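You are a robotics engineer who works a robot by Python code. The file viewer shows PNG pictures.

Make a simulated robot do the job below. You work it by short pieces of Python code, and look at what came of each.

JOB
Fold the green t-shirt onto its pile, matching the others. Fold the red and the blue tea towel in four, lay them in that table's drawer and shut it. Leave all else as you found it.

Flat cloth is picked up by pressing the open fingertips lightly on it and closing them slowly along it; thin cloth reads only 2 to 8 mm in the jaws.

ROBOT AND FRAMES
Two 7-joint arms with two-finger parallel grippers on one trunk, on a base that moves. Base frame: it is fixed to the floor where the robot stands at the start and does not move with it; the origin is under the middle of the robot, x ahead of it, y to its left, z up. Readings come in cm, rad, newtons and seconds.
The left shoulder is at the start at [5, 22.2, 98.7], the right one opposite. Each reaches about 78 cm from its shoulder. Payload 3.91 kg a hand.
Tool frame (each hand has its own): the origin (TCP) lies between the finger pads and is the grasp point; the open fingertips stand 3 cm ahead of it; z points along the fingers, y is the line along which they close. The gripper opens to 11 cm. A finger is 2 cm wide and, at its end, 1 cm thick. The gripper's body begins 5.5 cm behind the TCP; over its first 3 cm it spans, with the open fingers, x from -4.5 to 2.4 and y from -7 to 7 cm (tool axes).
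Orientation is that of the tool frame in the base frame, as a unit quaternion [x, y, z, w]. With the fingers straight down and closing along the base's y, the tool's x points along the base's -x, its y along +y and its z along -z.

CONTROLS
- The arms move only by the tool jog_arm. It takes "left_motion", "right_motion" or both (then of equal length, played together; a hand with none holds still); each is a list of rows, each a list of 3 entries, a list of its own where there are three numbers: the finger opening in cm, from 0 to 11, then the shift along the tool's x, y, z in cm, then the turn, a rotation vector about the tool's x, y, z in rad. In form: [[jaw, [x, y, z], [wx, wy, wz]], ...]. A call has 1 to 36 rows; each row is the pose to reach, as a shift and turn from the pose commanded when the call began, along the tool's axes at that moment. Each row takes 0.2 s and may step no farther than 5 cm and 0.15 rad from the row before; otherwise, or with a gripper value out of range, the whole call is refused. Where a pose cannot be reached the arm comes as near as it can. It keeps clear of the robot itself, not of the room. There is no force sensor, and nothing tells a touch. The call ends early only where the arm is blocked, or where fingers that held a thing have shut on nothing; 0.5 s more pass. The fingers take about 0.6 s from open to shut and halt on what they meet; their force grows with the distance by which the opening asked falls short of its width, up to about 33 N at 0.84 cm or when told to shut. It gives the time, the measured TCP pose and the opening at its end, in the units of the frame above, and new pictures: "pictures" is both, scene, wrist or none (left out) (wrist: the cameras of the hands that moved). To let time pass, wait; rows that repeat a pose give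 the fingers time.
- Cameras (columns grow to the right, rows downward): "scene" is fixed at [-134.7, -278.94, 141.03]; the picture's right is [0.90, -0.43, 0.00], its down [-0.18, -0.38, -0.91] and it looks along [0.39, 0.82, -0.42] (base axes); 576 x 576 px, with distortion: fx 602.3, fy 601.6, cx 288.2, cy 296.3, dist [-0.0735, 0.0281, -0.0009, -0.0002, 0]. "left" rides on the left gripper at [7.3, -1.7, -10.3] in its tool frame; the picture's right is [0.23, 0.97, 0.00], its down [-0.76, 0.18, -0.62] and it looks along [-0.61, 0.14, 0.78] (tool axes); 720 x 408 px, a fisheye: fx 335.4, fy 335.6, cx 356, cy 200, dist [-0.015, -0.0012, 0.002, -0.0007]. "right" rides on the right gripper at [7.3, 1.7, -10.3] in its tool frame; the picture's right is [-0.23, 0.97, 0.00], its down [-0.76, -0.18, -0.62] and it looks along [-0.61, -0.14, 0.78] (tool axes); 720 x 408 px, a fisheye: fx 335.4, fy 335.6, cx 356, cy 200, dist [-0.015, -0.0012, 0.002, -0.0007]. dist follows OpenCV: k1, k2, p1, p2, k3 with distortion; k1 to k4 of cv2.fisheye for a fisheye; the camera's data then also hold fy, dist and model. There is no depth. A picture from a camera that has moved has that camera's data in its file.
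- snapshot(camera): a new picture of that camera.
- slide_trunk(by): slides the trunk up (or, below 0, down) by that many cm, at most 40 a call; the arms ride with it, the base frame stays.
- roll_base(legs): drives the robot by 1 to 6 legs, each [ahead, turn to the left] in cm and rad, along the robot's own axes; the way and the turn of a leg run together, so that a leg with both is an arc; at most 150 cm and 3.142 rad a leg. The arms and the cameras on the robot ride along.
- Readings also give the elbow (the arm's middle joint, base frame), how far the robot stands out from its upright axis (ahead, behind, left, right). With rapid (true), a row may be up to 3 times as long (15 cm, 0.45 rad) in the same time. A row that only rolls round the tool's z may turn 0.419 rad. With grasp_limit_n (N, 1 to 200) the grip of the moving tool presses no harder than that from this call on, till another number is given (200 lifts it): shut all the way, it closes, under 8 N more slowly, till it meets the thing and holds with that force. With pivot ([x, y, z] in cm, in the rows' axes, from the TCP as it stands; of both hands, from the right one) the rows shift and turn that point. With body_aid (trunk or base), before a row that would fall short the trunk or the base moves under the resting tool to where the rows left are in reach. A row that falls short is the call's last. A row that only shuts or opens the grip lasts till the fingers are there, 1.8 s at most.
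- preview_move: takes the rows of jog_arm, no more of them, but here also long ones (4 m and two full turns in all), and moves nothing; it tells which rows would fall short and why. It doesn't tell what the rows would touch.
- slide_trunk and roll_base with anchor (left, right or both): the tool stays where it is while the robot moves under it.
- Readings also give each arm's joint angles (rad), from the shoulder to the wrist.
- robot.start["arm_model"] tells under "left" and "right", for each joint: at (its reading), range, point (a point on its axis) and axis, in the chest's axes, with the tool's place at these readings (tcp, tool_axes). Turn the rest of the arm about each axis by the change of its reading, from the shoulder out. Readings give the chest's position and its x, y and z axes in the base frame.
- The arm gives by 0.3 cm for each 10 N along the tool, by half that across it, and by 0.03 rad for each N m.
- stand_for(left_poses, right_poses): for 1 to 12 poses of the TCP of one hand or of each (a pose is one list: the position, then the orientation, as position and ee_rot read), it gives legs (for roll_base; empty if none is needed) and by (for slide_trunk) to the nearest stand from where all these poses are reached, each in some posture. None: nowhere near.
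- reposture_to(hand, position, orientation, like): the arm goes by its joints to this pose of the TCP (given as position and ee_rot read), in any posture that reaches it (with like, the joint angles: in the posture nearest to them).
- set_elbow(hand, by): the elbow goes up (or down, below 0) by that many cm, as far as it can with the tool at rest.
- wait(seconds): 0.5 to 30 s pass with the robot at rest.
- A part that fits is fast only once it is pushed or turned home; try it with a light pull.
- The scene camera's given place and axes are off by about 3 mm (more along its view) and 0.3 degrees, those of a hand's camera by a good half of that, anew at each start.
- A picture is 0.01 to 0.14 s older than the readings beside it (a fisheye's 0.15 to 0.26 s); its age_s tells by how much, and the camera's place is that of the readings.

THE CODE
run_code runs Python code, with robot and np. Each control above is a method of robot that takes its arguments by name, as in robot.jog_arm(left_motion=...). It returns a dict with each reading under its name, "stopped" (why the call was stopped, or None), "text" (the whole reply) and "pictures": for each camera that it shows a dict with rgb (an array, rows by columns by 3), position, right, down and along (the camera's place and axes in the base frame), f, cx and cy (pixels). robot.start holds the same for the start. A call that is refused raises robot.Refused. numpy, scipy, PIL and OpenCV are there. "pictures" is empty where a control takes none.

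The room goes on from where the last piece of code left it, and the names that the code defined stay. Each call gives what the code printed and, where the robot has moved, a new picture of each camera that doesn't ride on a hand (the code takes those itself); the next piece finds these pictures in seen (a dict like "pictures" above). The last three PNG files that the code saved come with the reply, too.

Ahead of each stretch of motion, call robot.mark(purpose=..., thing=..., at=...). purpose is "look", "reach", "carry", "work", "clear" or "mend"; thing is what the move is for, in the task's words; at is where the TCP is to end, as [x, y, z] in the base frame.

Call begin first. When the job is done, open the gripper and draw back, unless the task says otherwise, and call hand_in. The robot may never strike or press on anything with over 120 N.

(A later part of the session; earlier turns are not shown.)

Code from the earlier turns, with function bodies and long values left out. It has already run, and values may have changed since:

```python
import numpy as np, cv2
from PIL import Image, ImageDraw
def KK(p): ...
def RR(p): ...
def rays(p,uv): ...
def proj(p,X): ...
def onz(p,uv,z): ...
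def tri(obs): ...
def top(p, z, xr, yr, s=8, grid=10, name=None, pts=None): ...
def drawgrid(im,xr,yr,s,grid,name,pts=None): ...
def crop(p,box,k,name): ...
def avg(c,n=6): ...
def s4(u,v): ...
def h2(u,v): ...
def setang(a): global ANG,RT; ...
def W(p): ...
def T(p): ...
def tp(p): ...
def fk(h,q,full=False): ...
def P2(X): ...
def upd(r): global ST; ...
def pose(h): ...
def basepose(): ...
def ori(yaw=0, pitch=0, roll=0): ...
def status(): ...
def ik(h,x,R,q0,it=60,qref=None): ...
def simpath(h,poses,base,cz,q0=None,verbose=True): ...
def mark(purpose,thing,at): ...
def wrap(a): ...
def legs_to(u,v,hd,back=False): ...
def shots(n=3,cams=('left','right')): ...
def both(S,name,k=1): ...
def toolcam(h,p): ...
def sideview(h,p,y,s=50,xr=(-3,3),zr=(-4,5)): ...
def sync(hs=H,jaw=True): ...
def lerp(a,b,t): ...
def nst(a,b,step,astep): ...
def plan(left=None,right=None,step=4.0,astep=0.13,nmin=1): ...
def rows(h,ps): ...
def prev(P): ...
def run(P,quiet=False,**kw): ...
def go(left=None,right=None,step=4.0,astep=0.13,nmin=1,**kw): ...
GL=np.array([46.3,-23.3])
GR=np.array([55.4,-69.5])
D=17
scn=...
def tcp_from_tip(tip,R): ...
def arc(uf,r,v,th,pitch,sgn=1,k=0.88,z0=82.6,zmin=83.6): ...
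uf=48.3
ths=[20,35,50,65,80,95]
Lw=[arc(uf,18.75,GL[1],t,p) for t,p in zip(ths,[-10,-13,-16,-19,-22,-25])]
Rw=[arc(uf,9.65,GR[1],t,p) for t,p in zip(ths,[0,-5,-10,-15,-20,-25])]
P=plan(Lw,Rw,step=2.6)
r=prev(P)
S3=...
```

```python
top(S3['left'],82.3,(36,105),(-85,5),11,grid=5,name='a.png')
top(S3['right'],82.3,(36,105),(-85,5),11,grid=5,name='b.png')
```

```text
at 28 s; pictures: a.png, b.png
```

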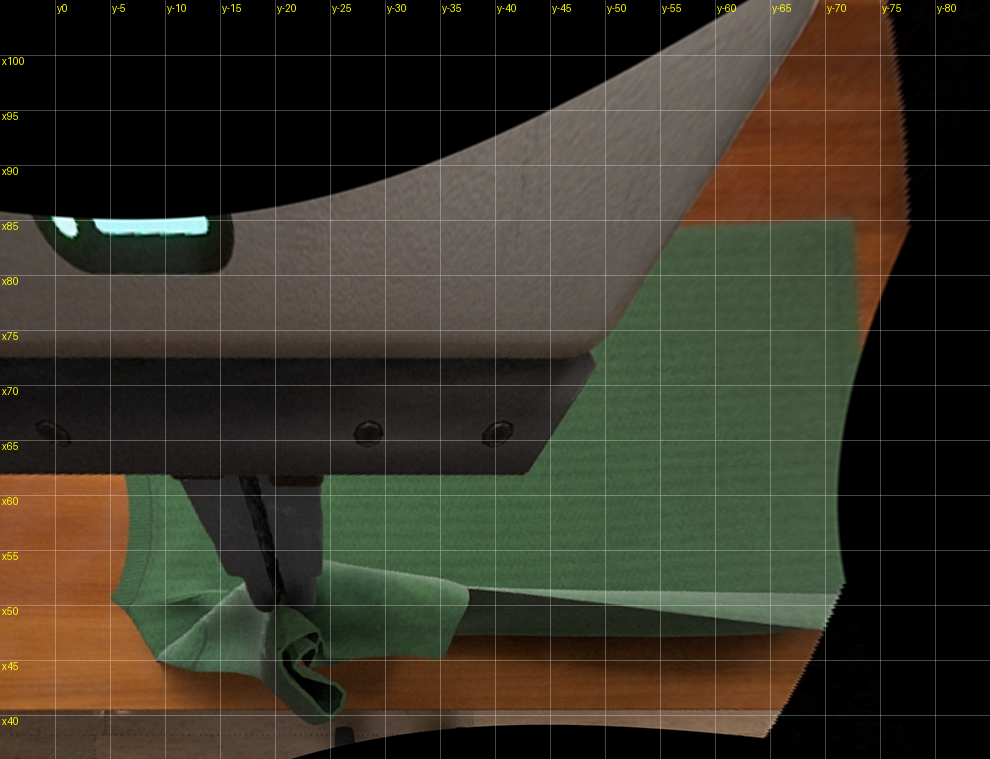

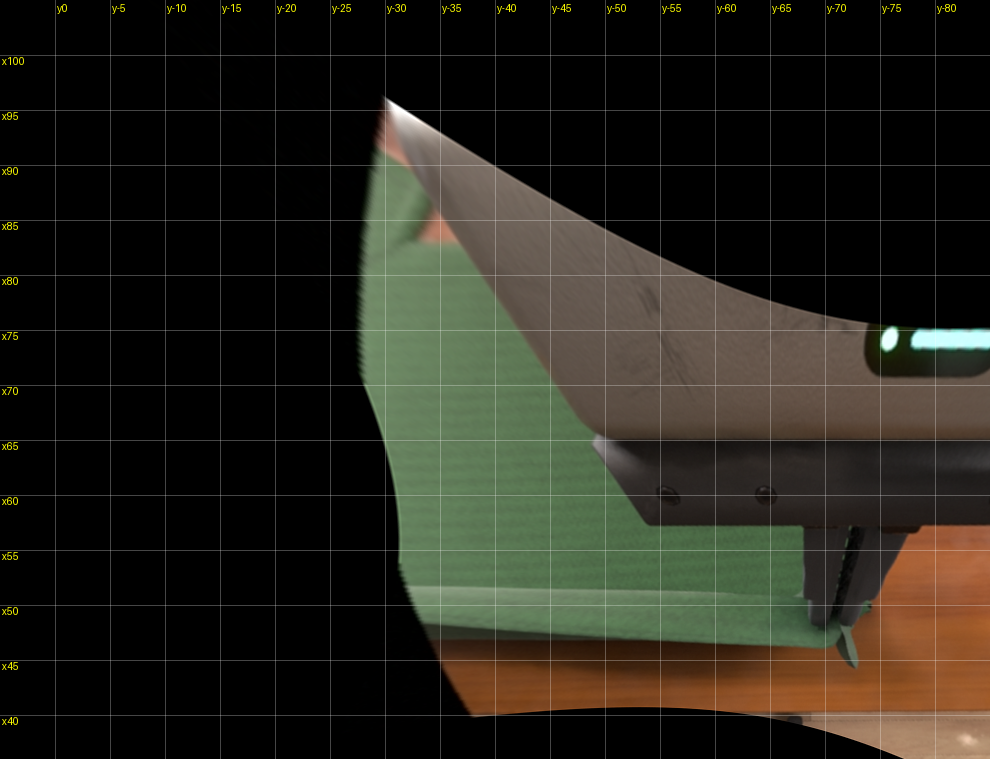

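```python
mark('work','green t-shirt',[60,GL[1],88])
upd(robot.roll_base(legs=[[17,0]],anchor='both')); status(); sync(jaw=False)
def tipw(u,v,z,pitch,jaw=None,yaw=0,roll=0):
    R=ori(yaw,pitch,roll); return (tcp_from_tip([u,v,z],R),R,jaw)
Lw=[tipw(55,-23.8,95.5,-33),tipw(58.5,-24.2,91,-40),tipw(60,-24.4,87.5,-45)]
Rw=[tipw(51,-69.7,89.5,-33),tipw(52,-69.9,87.5,-40),tipw(52.7,-70,86,-45)]
P=plan(Lw,Rw,step=2.2)
r=prev(P)
if 'every row' in r['text']:
    run(P); status()
    S3=shots(2); both(S3,'a.png',1.5)
    a=np.array(top(S3['left'],82.6,(36,75),(-85,5),11,grid=5,name='b.png'))
    b=np.array(top(S3['right'],82.6,(36,75),(-85,5),11,grid=5,name='b.png'))
    Image.fromarray(np.vstack([a,b])).save('b.png')
    scn()
```

```text
t 32.1 base [ 24.61 -47.06  -0.1 ] chest z 118.0 stopped None
left [ 51.24 -23.26 101.66] z-axis [-0.42  0.   -0.91] y-axis [-0.  1.  0.] open 0.3 q [ 1.87  1.13 -1.87  2.22  2.04 -1.68  1.08] elb [ 43.91   0.97 121.7 ]
right [ 50.35 -69.52  93.67] z-axis [-0.42  0.   -0.91] y-axis [0. 1. 0.] open 0.37 q [ 1.72  1.03 -2.02  2.21 -1.3   1.46 -2.05] elb [ 45.97 -94.16 119.6 ]
8 rows; every row is in reach
err {'left': array([-0.08, -0.06,  0.02]), 'right': array([-0.07, -0.03, -0.  ])} open [0.3, 0.37] cz 118.21
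t 34.8 base [ 24.61 -47.06  -0.1 ] chest z 118.21 stopped None
left [ 61.97 -24.46  89.57] z-axis [-0.71  0.   -0.71] y-axis [0. 1. 0.] open 0.3 q [ 1.49  0.64 -1.96  1.35  2.09 -1.75  0.65] elb [ 54.56  -8.86 115.3 ]
right [ 54.68 -70.03  88.05] z-axis [-0.7   0.01 -0.71] y-axis [0.   1.   0.01] open 0.37 q [ 1.49  0.78 -2.03  1.68 -1.09  1.59 -2.36] elb [ 51.58 -89.23 115.6 ]
at 35 s; pictures: scene, a.png, b.png, s.png
```

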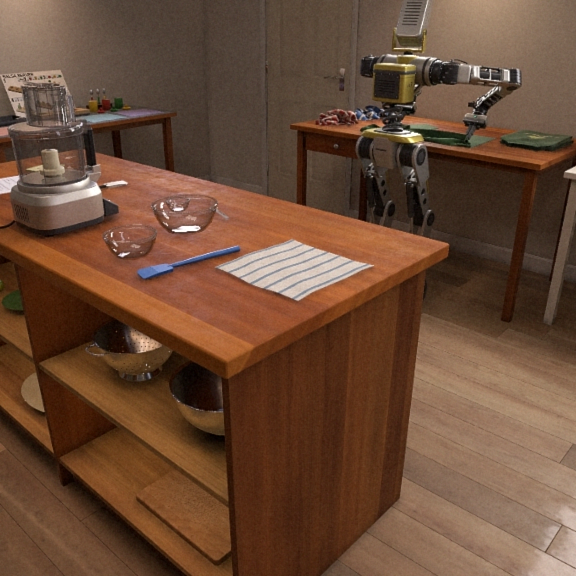

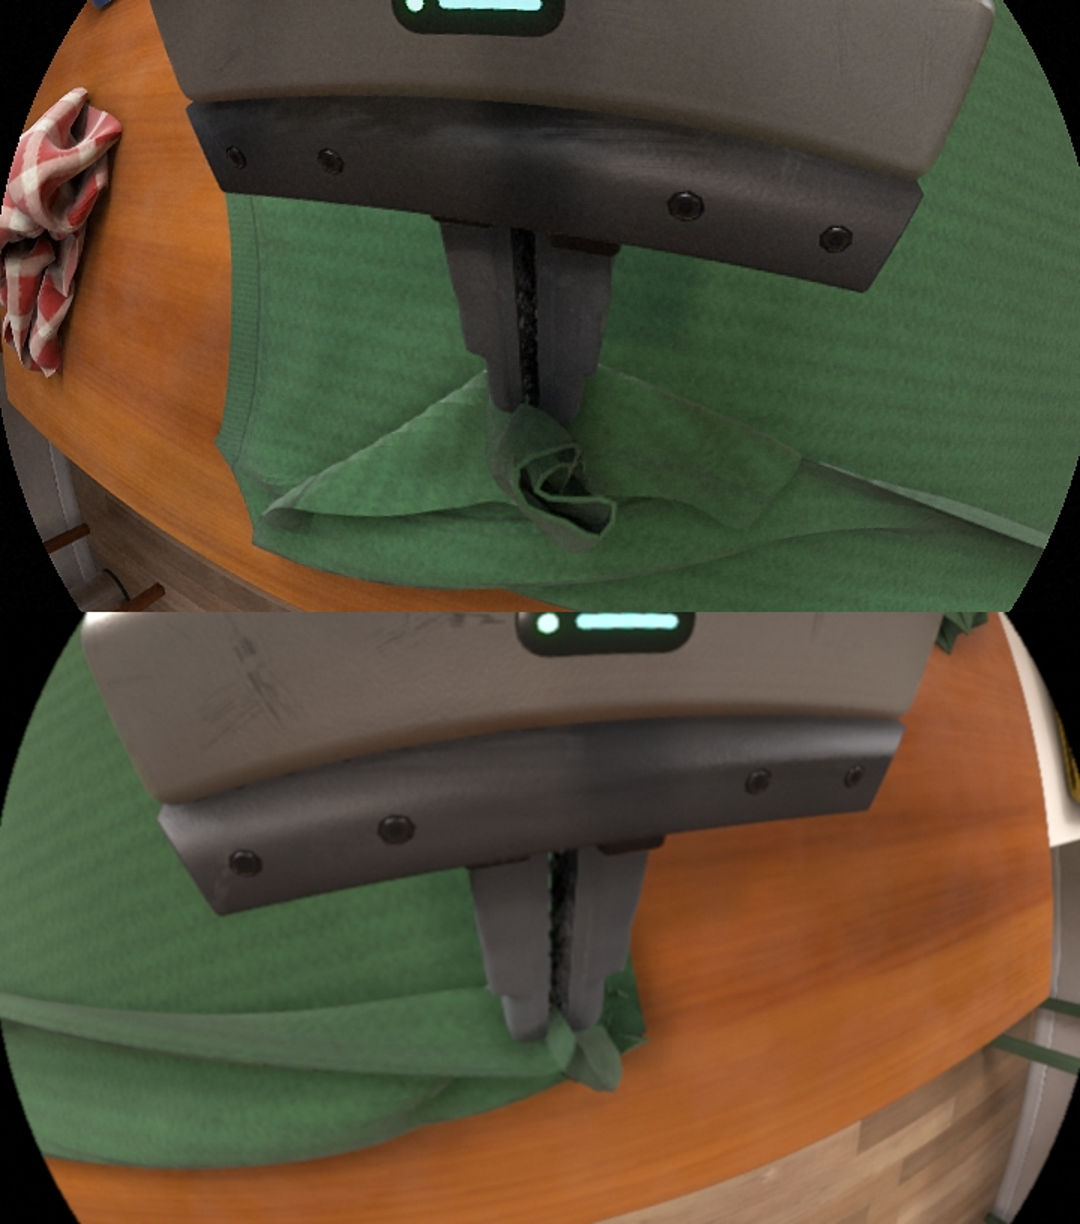

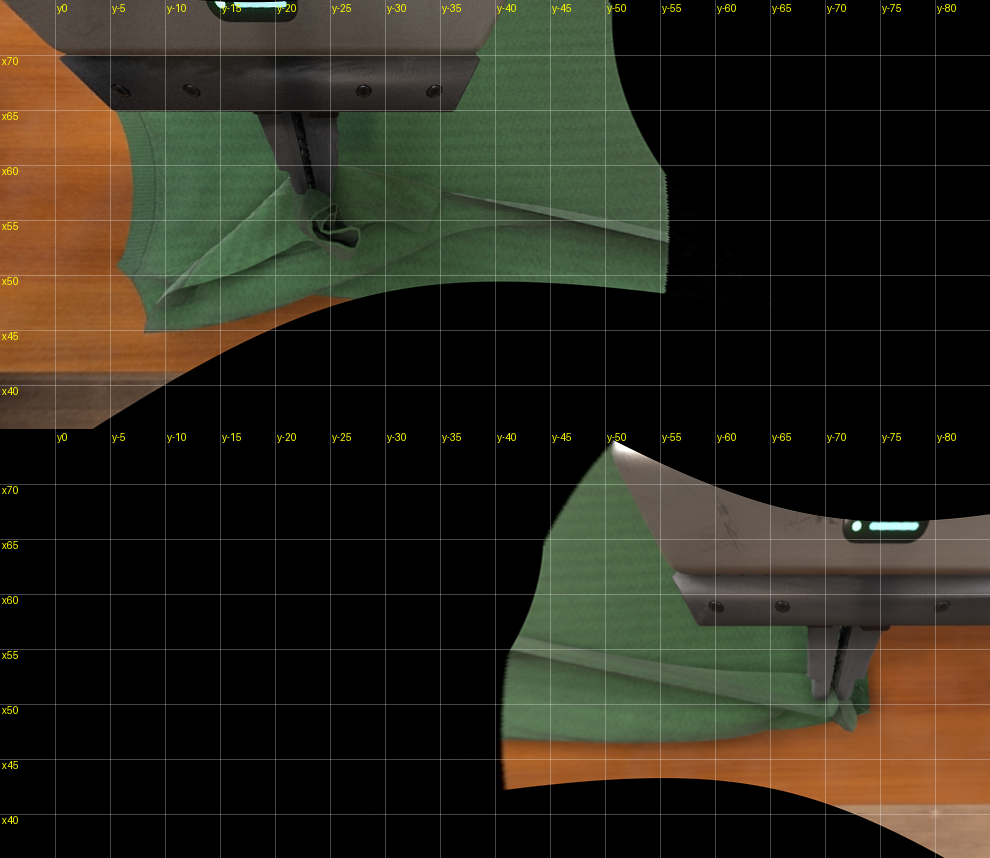

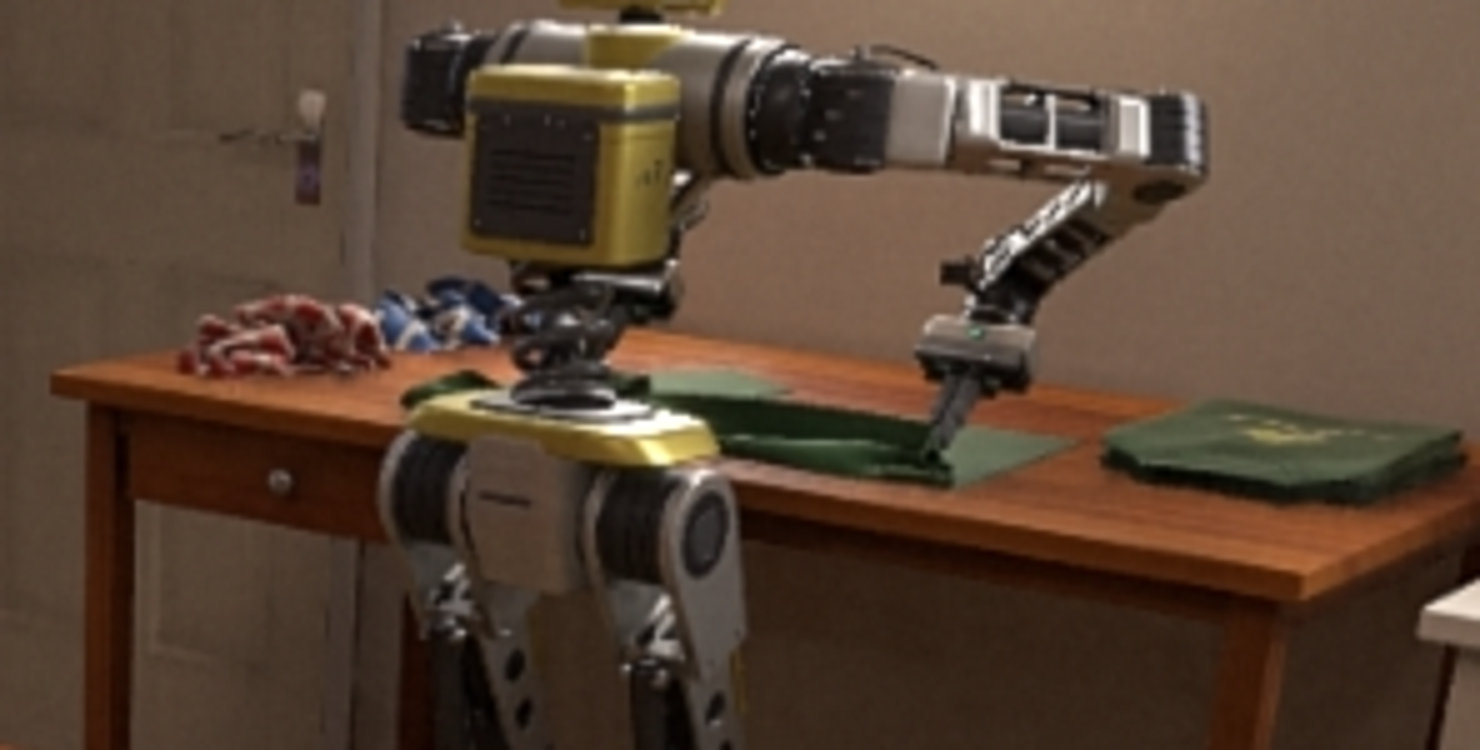

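```python
Lw=[tipw(50,-24,95.5,-45),tipw(39,-23.8,94.5,-40)]
Rw=[tipw(48,-69.8,89,-45),tipw(41.5,-69.8,87.3,-40)]
P=plan(Lw,Rw,step=2.5)
r=prev(P)
def look2(z=82.6,xr=(36,75),yr=(-85,5),s=11,scene=True):
    global S3
    S3=shots(2); both(S3,'a.png',1.5)
    a=np.array(top(S3['left'],z,xr,yr,s,grid=5,name='b.png'))
    b=np.array(top(S3['right'],z,xr,yr,s,grid=5,name='b.png'))
    Image.fromarray(np.vstack([a,b]) if a.shape[1]>a.shape[0]*1.1 else np.hstack([a,b])).save('b.png')
    if scene: scn()
if 'every row' in r['text']:
    mark('mend','green t-shirt',Lw[-1][0])
    run(P); status(); look2()
```

```text
11 rows; every row is in reach
err {'left': array([-0.04, -0.01,  0.04]), 'right': array([-0.  ,  0.06, -0.  ])} open [0.3, 0.37] cz 118.09
t 38.1 base [ 24.62 -47.07  -0.1 ] chest z 118.09 stopped None
left [ 40.83 -23.81  96.76] z-axis [-0.64 -0.   -0.77] y-axis [ 0.  1. -0.] open 0.3 q [ 1.67  1.2  -1.98  2.42  2.   -1.59  1.17] elb [ 42.27   1.97 118.5 ]
right [ 43.36 -69.74  89.52] z-axis [-0.64 -0.   -0.77] y-axis [ 0.  1. -0.] open 0.37 q [ 1.54  1.02 -2.1   2.22 -1.27  1.43 -2.06] elb [ 46.27 -93.96 116.6 ]
at 38 s; pictures: scene, a.png, b.png, s.png
```

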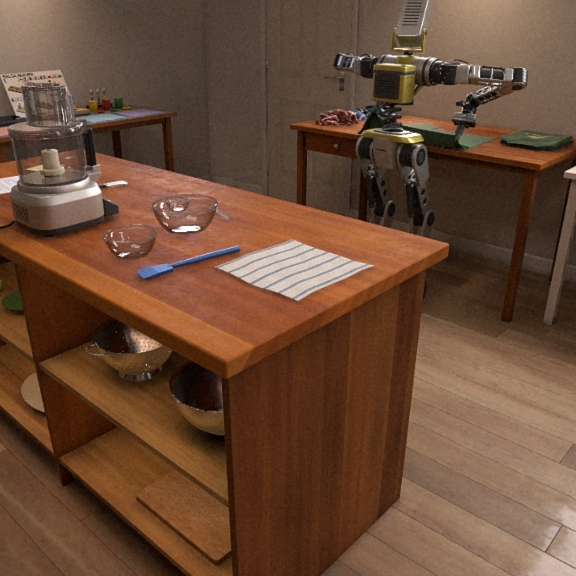

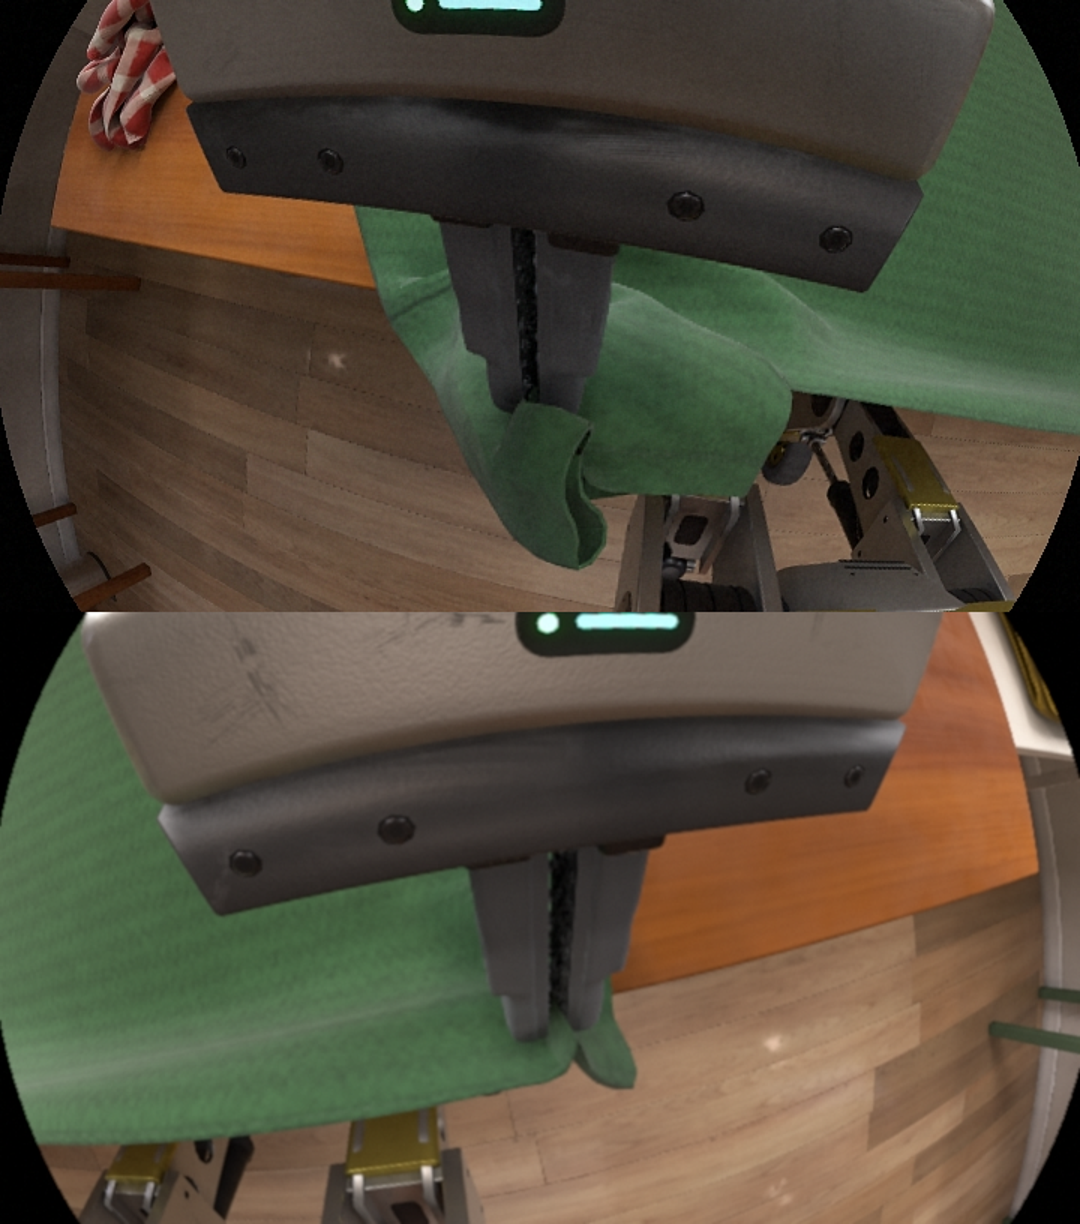

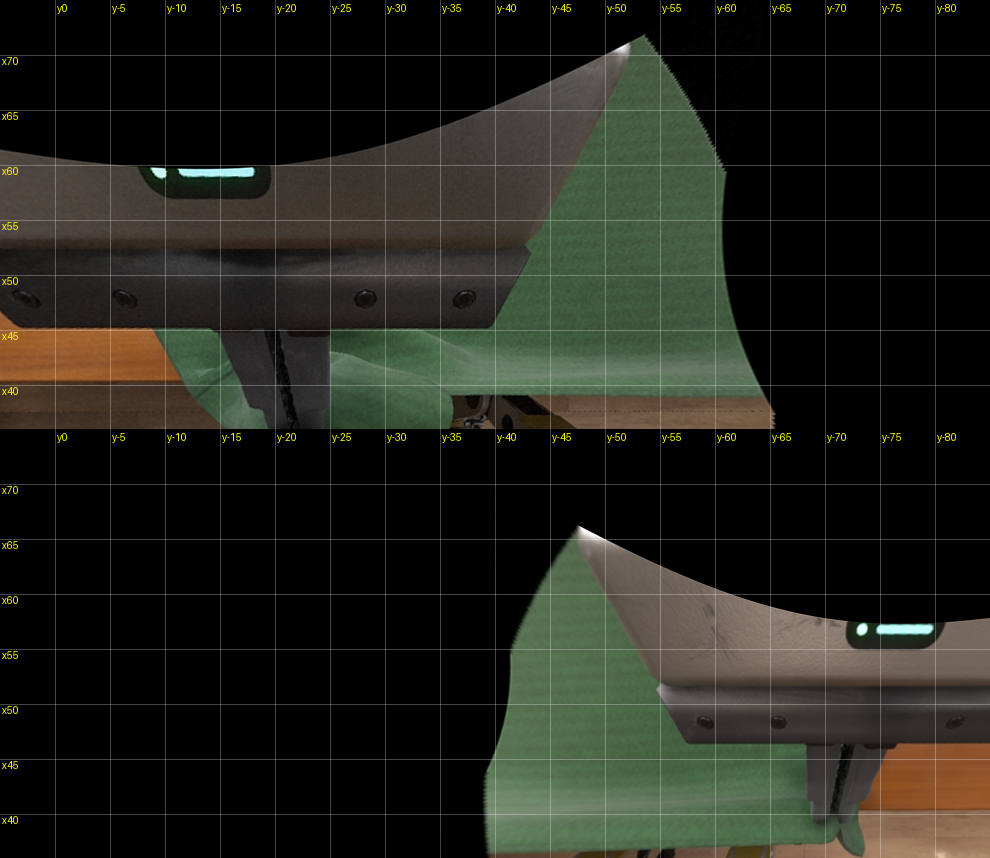

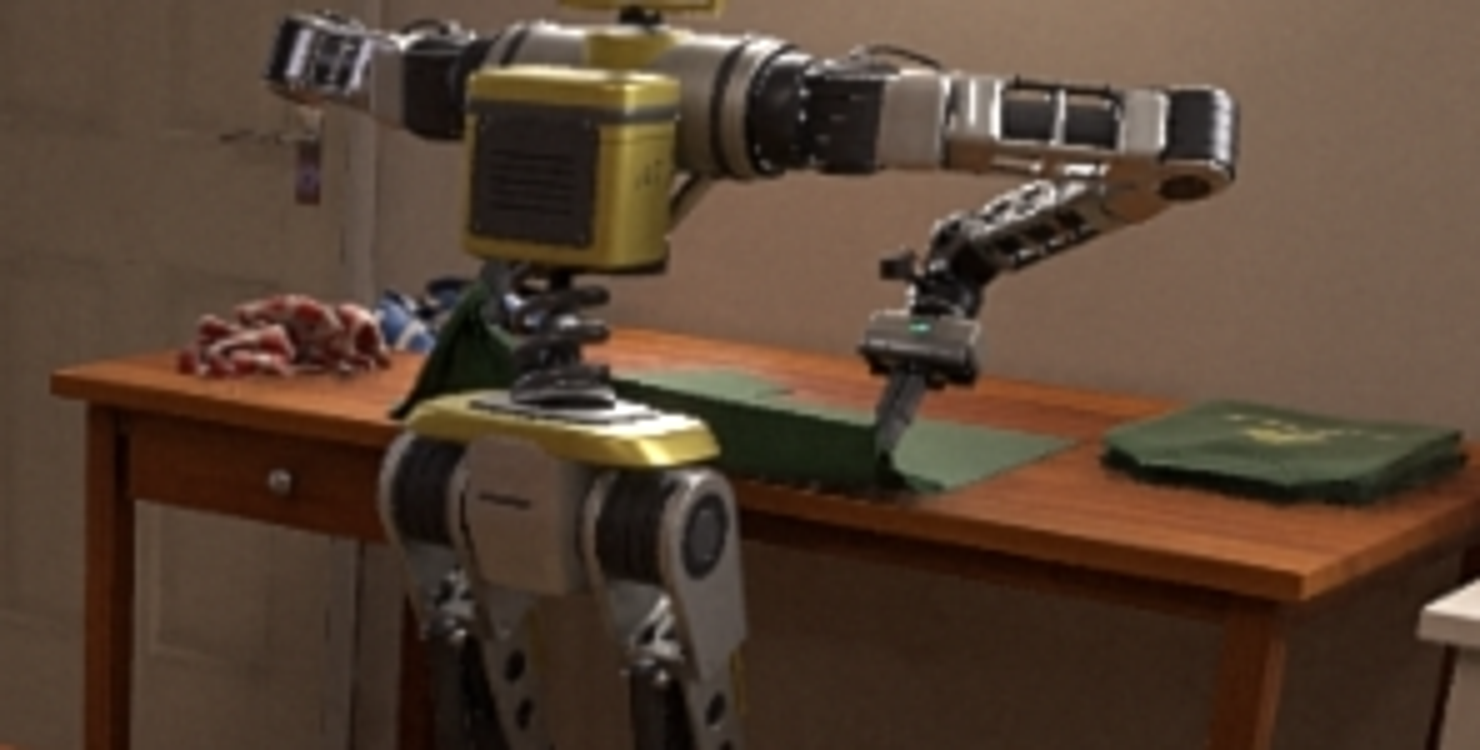

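```python
Lw=[tipw(45,-23.8,96.2,-46),tipw(52.5,-24,94.4,-51),tipw(57.5,-24.2,89.8,-55)]
Rw=[tipw(46,-69.9,88.4,-50),tipw(49.5,-70,87.9,-57),tipw(52,-70.1,86.2,-62)]
P=plan(Lw,Rw,step=2.5)
r=prev(P)
if 'every row' in r['text']:
    mark('work','green t-shirt',Lw[-1][0])
    run(P); status(); look2()
```

```text
10 rows; every row is in reach
err {'left': array([-0.1 ,  0.04, -0.05]), 'right': array([-0.02, -0.01, -0.  ])} open [0.3, 0.37] cz 118.47
t 40.8 base [ 24.62 -47.07  -0.1 ] chest z 118.47 stopped None
left [ 59.77 -24.16  91.41] z-axis [-0.82 -0.   -0.57] y-axis [-0.  1.  0.] open 0.3 q [ 1.47  0.64 -1.97  1.33  2.19 -1.88  0.66] elb [ 54.53  -8.95 115.1 ]
right [ 54.54 -70.11  87.56] z-axis [-0.88 -0.   -0.47] y-axis [-0.  1. -0.] open 0.37 q [ 1.39  0.64 -2.05  1.4  -0.92  1.8  -2.48] elb [ 53.72 -85.9  113.  ]
at 42 s; pictures: scene, a.png, b.png, s.png
```

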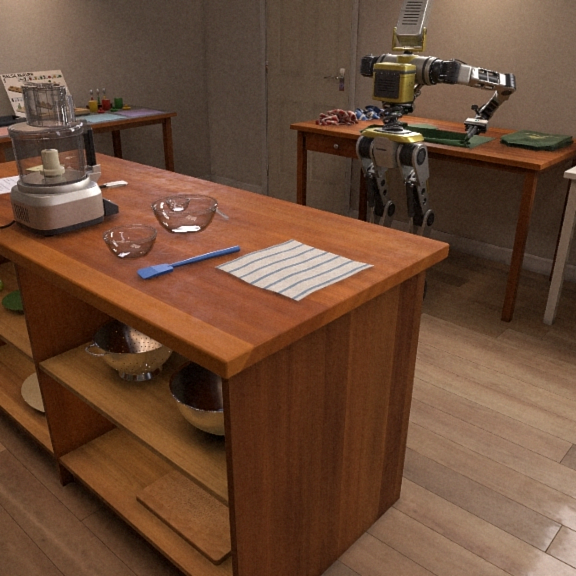

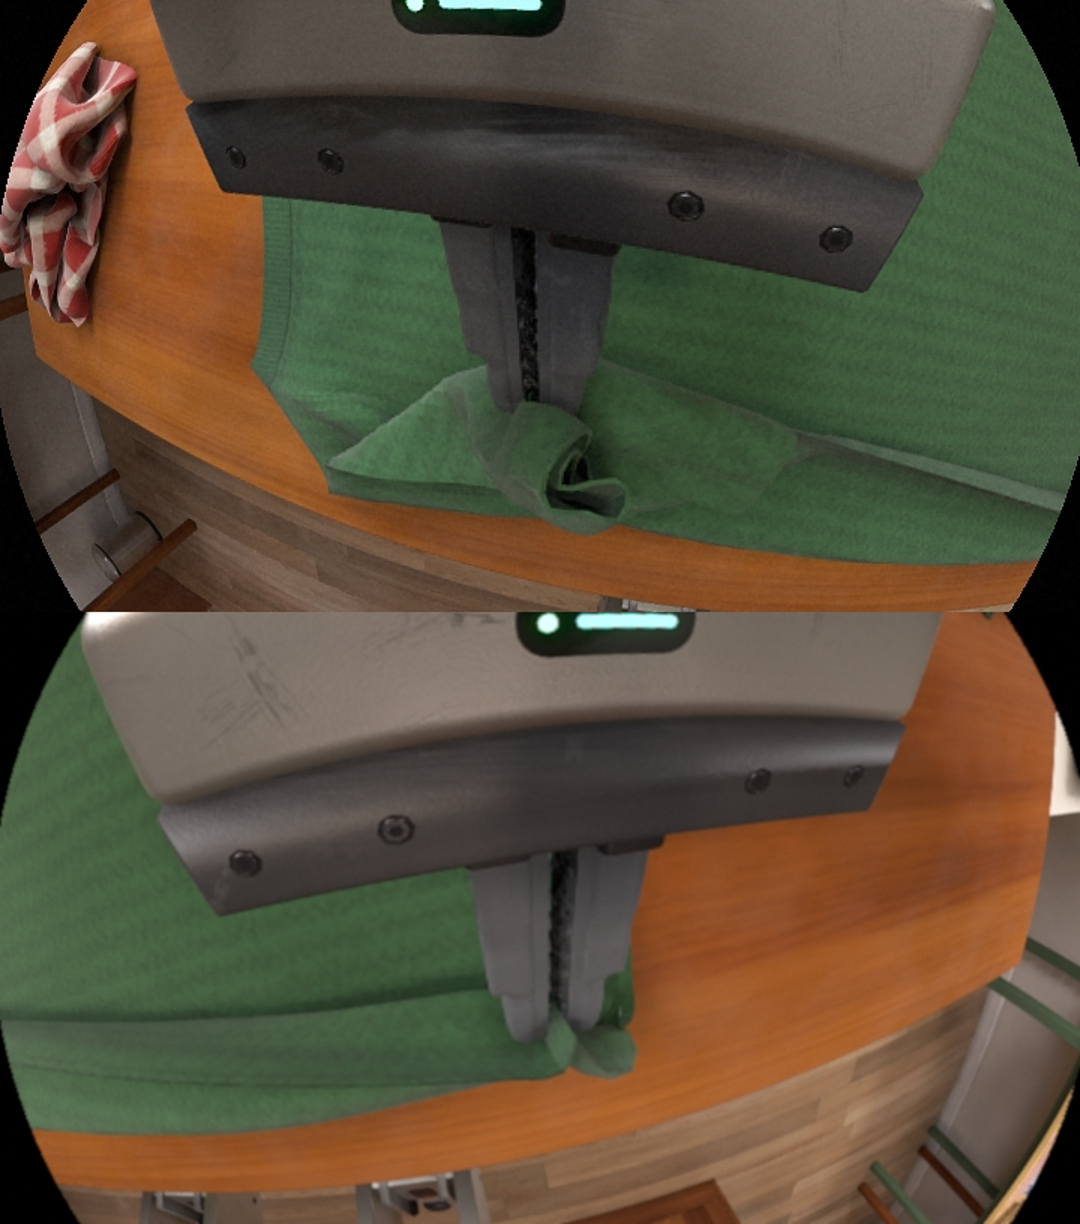

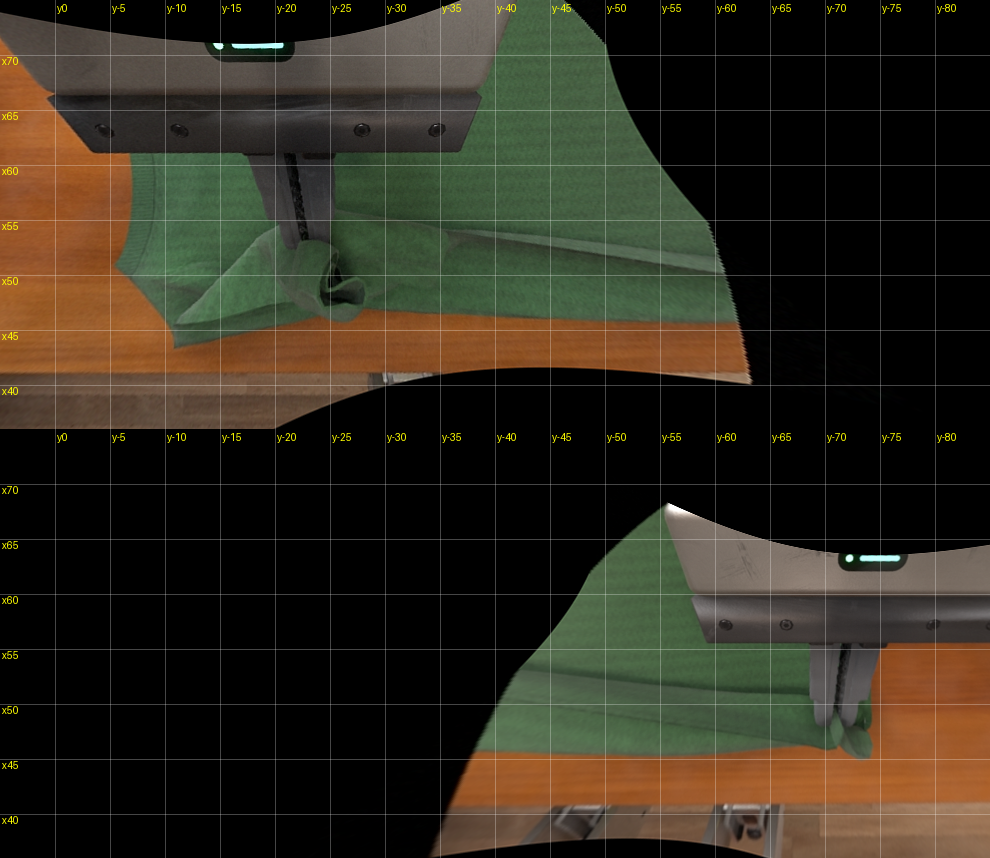

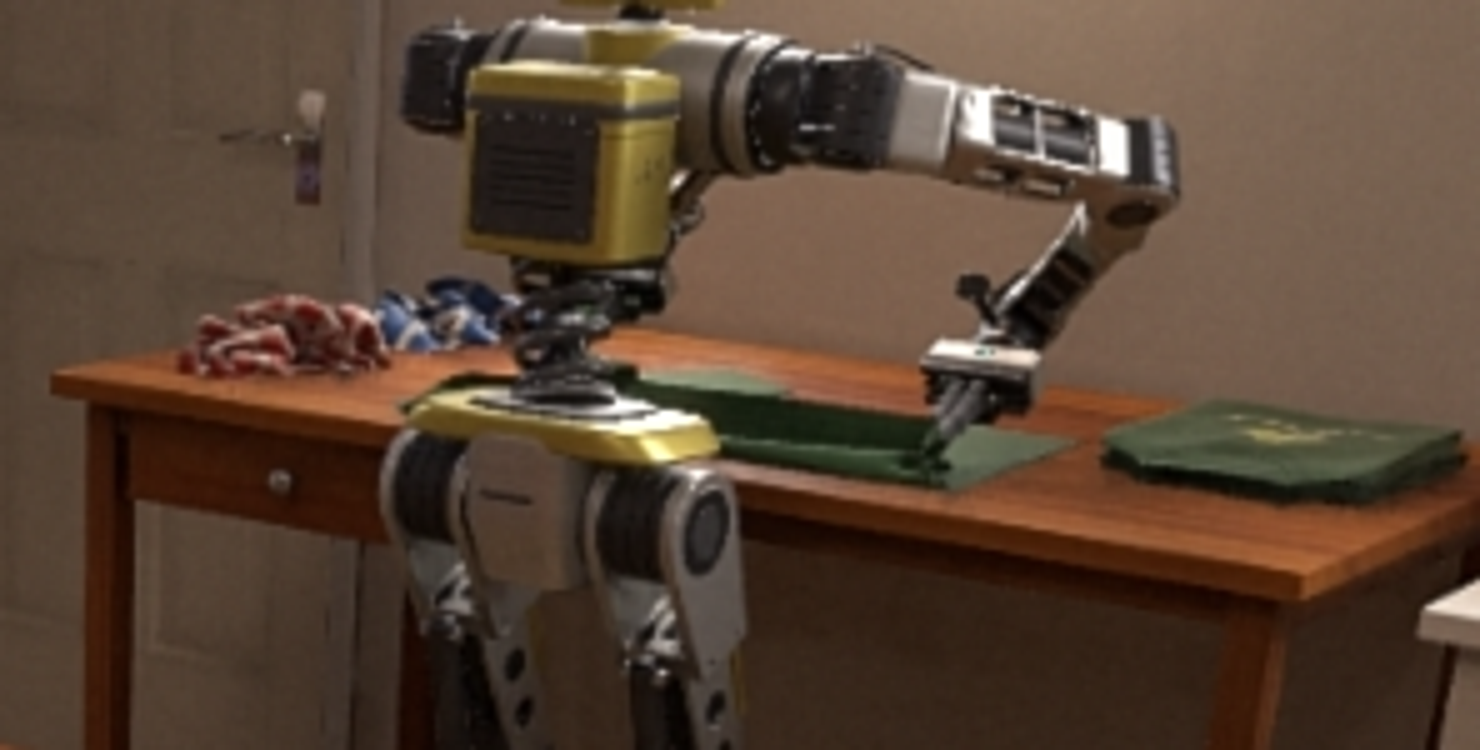

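```python
Lw=[tipw(60.5,-24.3,86.2,-55),tipw(60.5,-24.3,86.2,-55,3.5),tipw(65,-24.3,88,-45,4),tipw(72,-25,103,-5,4)]
Rw=[tipw(53.5,-70.1,85.2,-62),tipw(53.5,-70.1,85.2,-62,3.5),tipw(58,-70.1,86.5,-55,4),tipw(65,-69,103,-5,4)]
P=plan(Lw,Rw,step=[2,2,2,4],nmin=[1,3,1,1])
r=prev(P)
if 'every row' in r['text']:
    mark('clear','green t-shirt',Lw[-1][0])
    run(P); status(); look2(xr=(36,105),s=9)
```

```text
16 rows; every row is in reach
err {'left': array([-0.  , -0.03,  0.05]), 'right': array([-0.02,  0.  ,  0.06])} open [4.09, 3.89] cz 118.43
t 45.8 base [ 24.62 -47.07  -0.1 ] chest z 118.43 stopped None
left [ 72.25 -25.03 105.94] z-axis [-0.09 -0.   -1.  ] y-axis [ 0.  1. -0.] open 4.09 q [ 1.89  0.74 -1.83  1.54  1.87 -1.6   0.77] elb [ 51.92  -6.35 125.3 ]
right [ 65.23 -69.   105.95] z-axis [-0.09  0.   -1.  ] y-axis [-0.  1.  0.] open 3.89 q [ 1.96  0.88 -1.85  1.87 -1.26  1.58 -2.2 ] elb [ 48.49 -91.2  125.7 ]
at 46 s; pictures: scene, a.png, b.png, s.png
```

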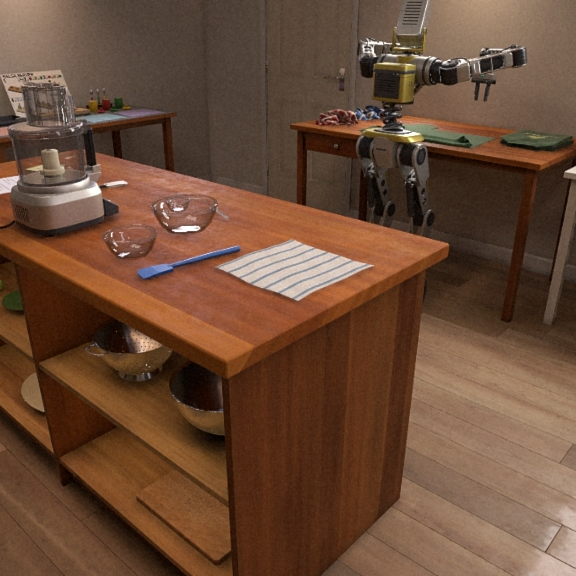

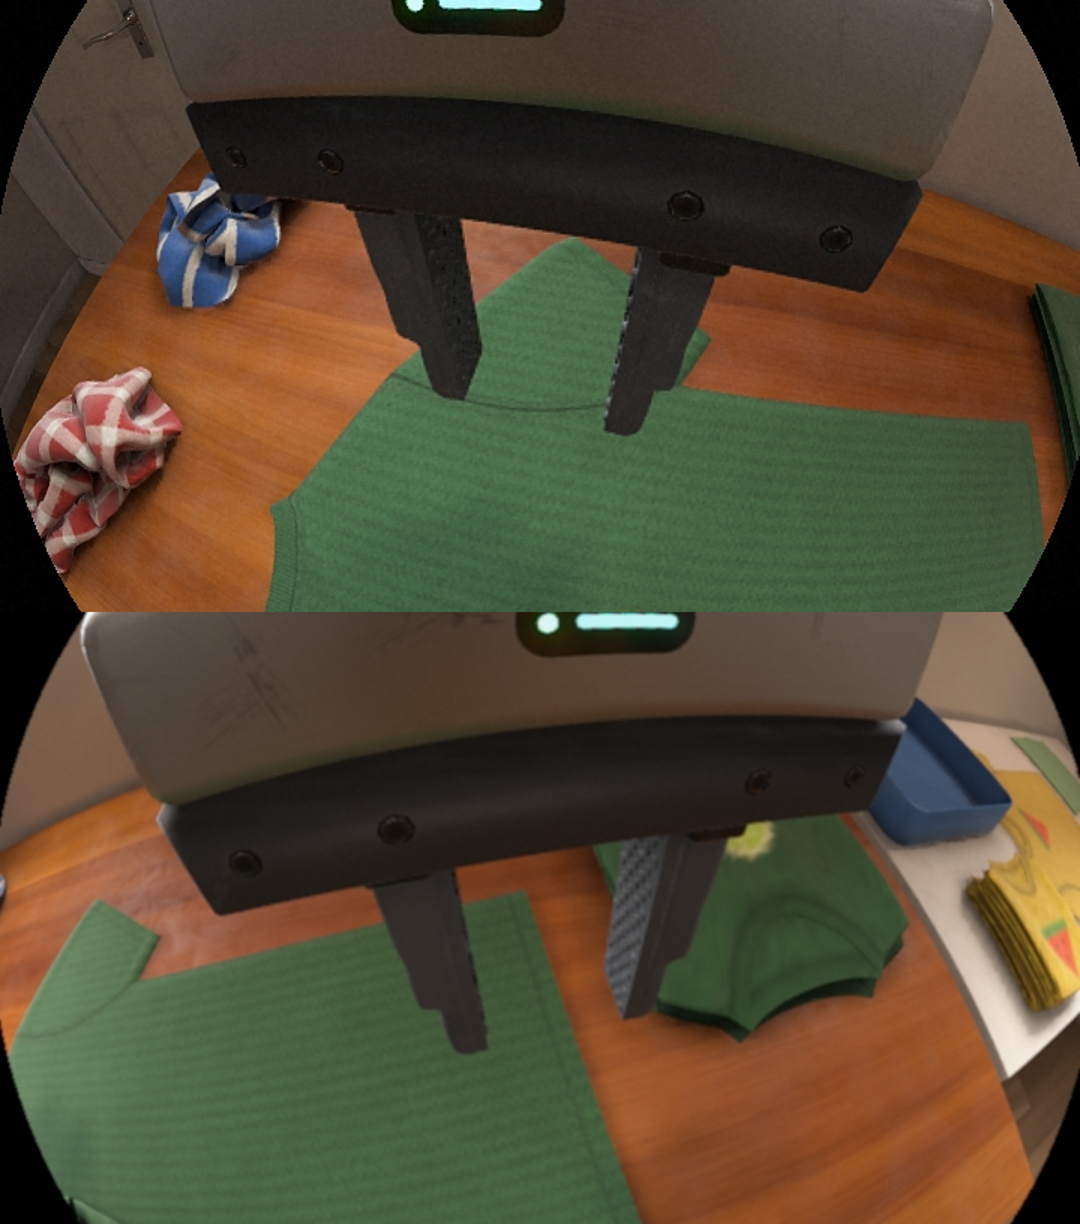

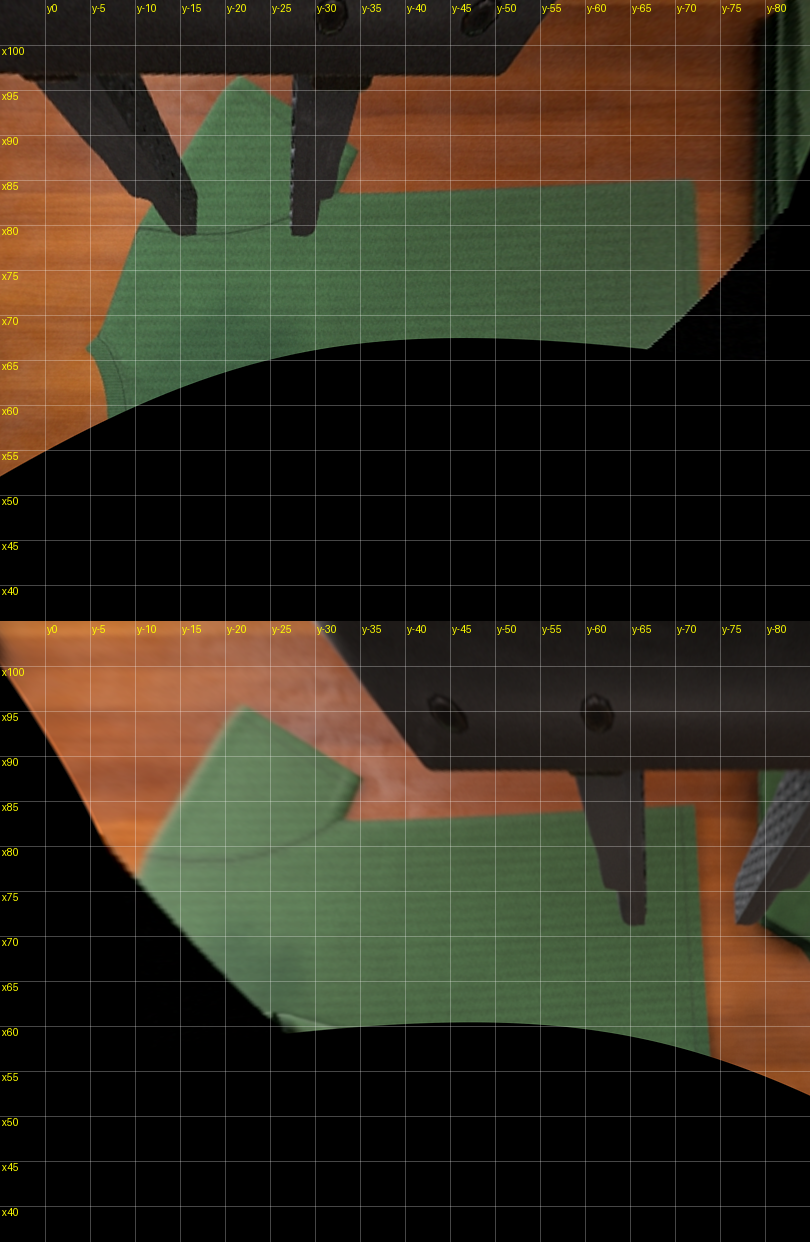

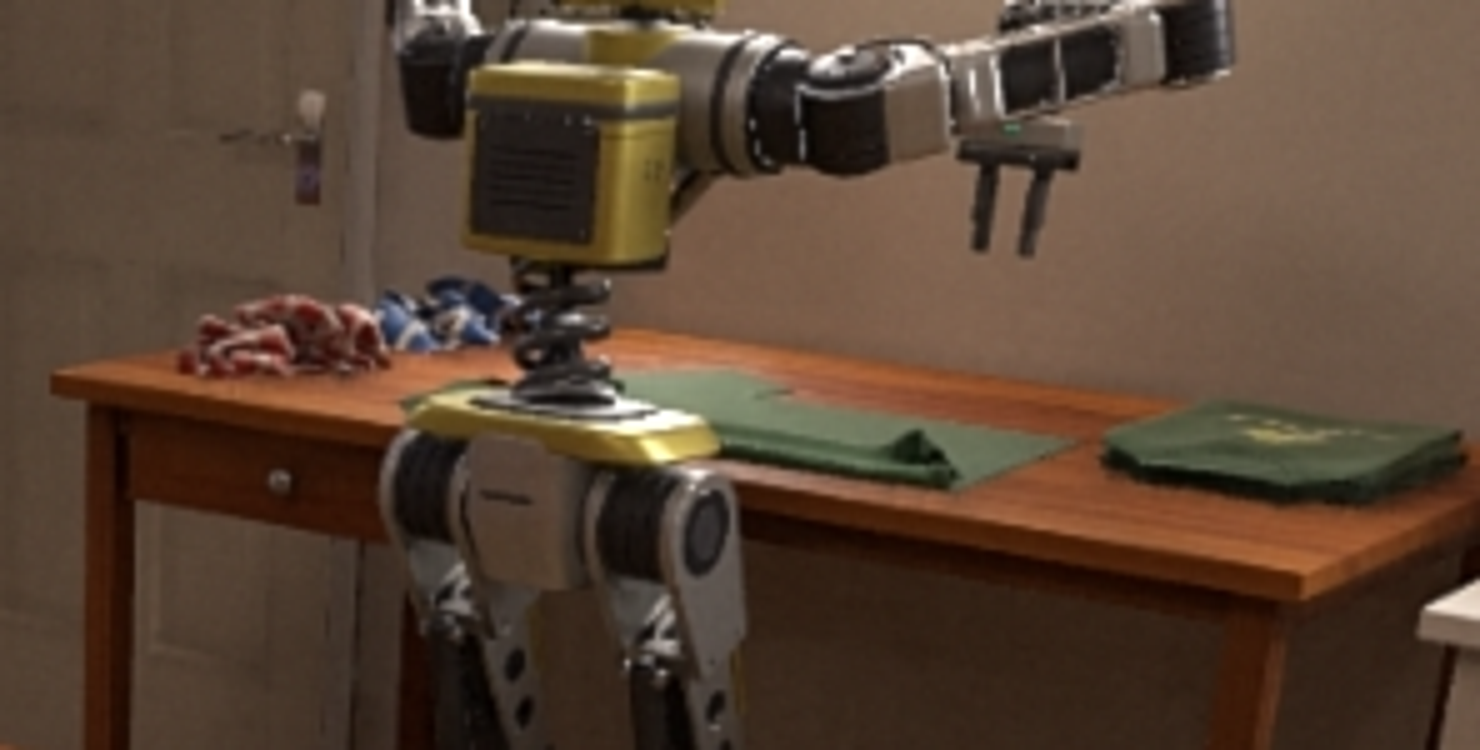

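```python
P=plan([([62,-25,106],ori(0,-35),4)],[([58,-67,104],ori(0,-35),4)])
r=prev(P)
if 'every row' in r['text']:
    mark('look','green t-shirt',[62,-25,106])
    run(P); look2(xr=(36,75),s=11,scene=False)
```

```text
5 rows; every row is in reach
err {'left': array([ 0.  , -0.02,  0.02]), 'right': array([-0.01, -0.01,  0.02])} open [4.09, 3.89] cz 118.46
at 47 s; pictures: scene, a.png, b.png
```

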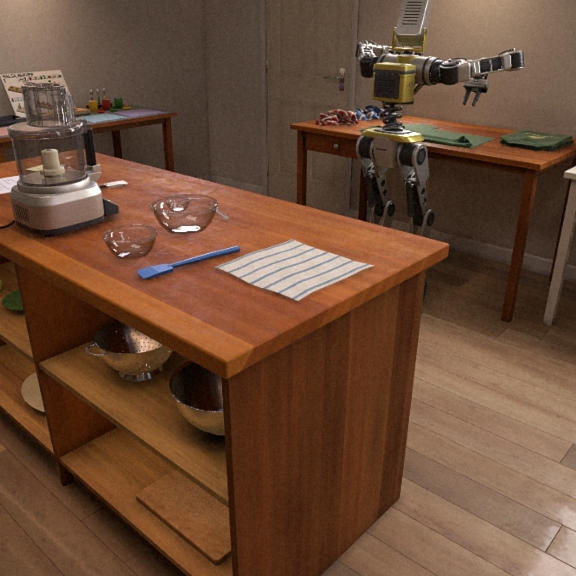

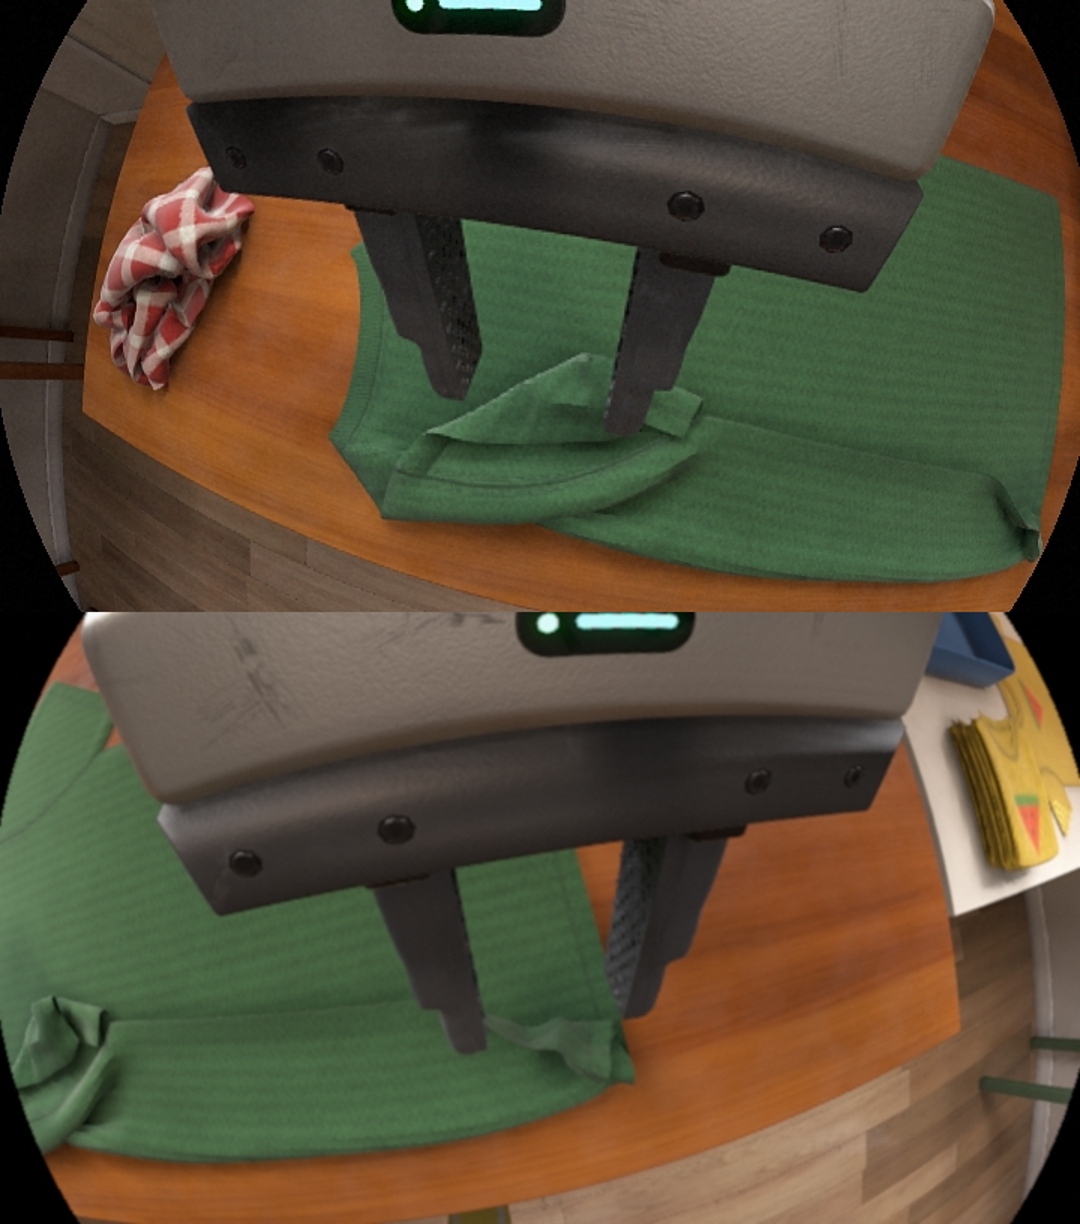

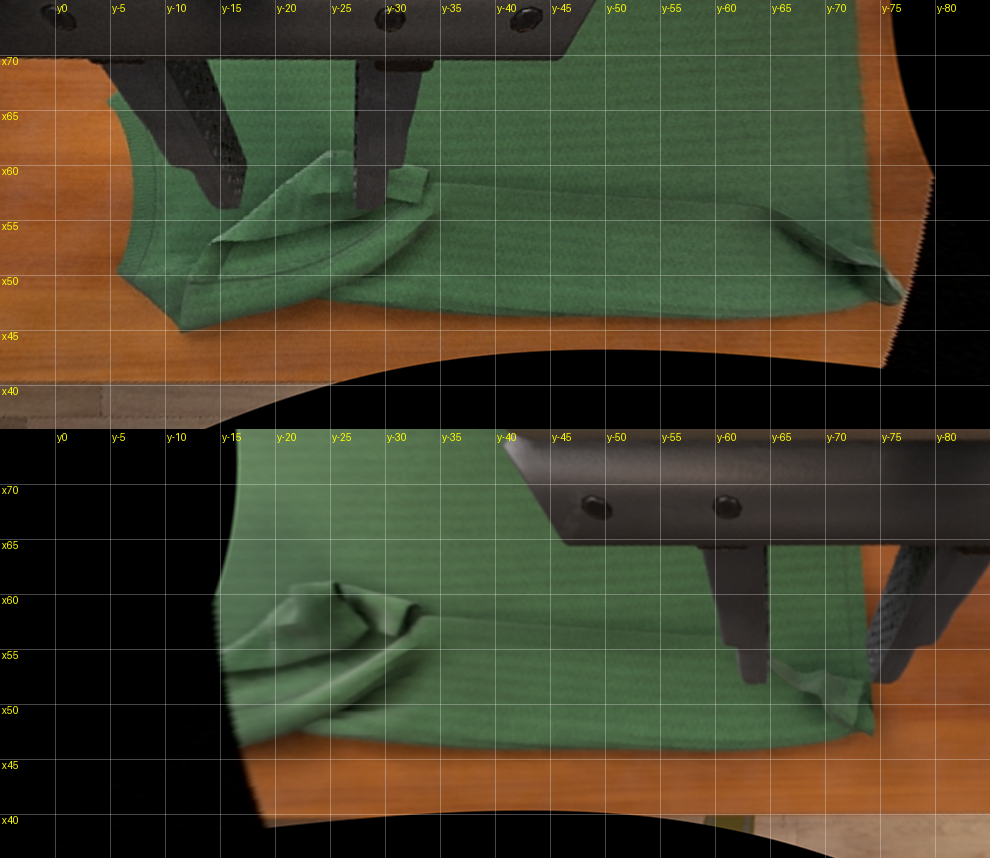

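```python
S3=shots(10)
def enh(p,box,k,name=None,g=2.2):
    im=p['rgb'][::-1,::-1]; I=Image.fromarray(im).crop(box); a=np.array(I).astype(float)
    m=np.median(a.reshape(-1,3),0); a=np.clip((a-m)*g+m*1.25,0,255).astype(np.uint8)
    I=Image.fromarray(a).resize((I.width*k,I.height*k),Image.BICUBIC)
    if name: I.save(name)
    return I
enh(S3['left'],(210,200,500,380),5,'a.png')
enh(S3['right'],(290,220,450,350),7,'b.png')
enh(S3['right'],(0,230,130,380),7,'c.png')
```

```text
at 47 s; pictures: a.png, b.png, c.png
```

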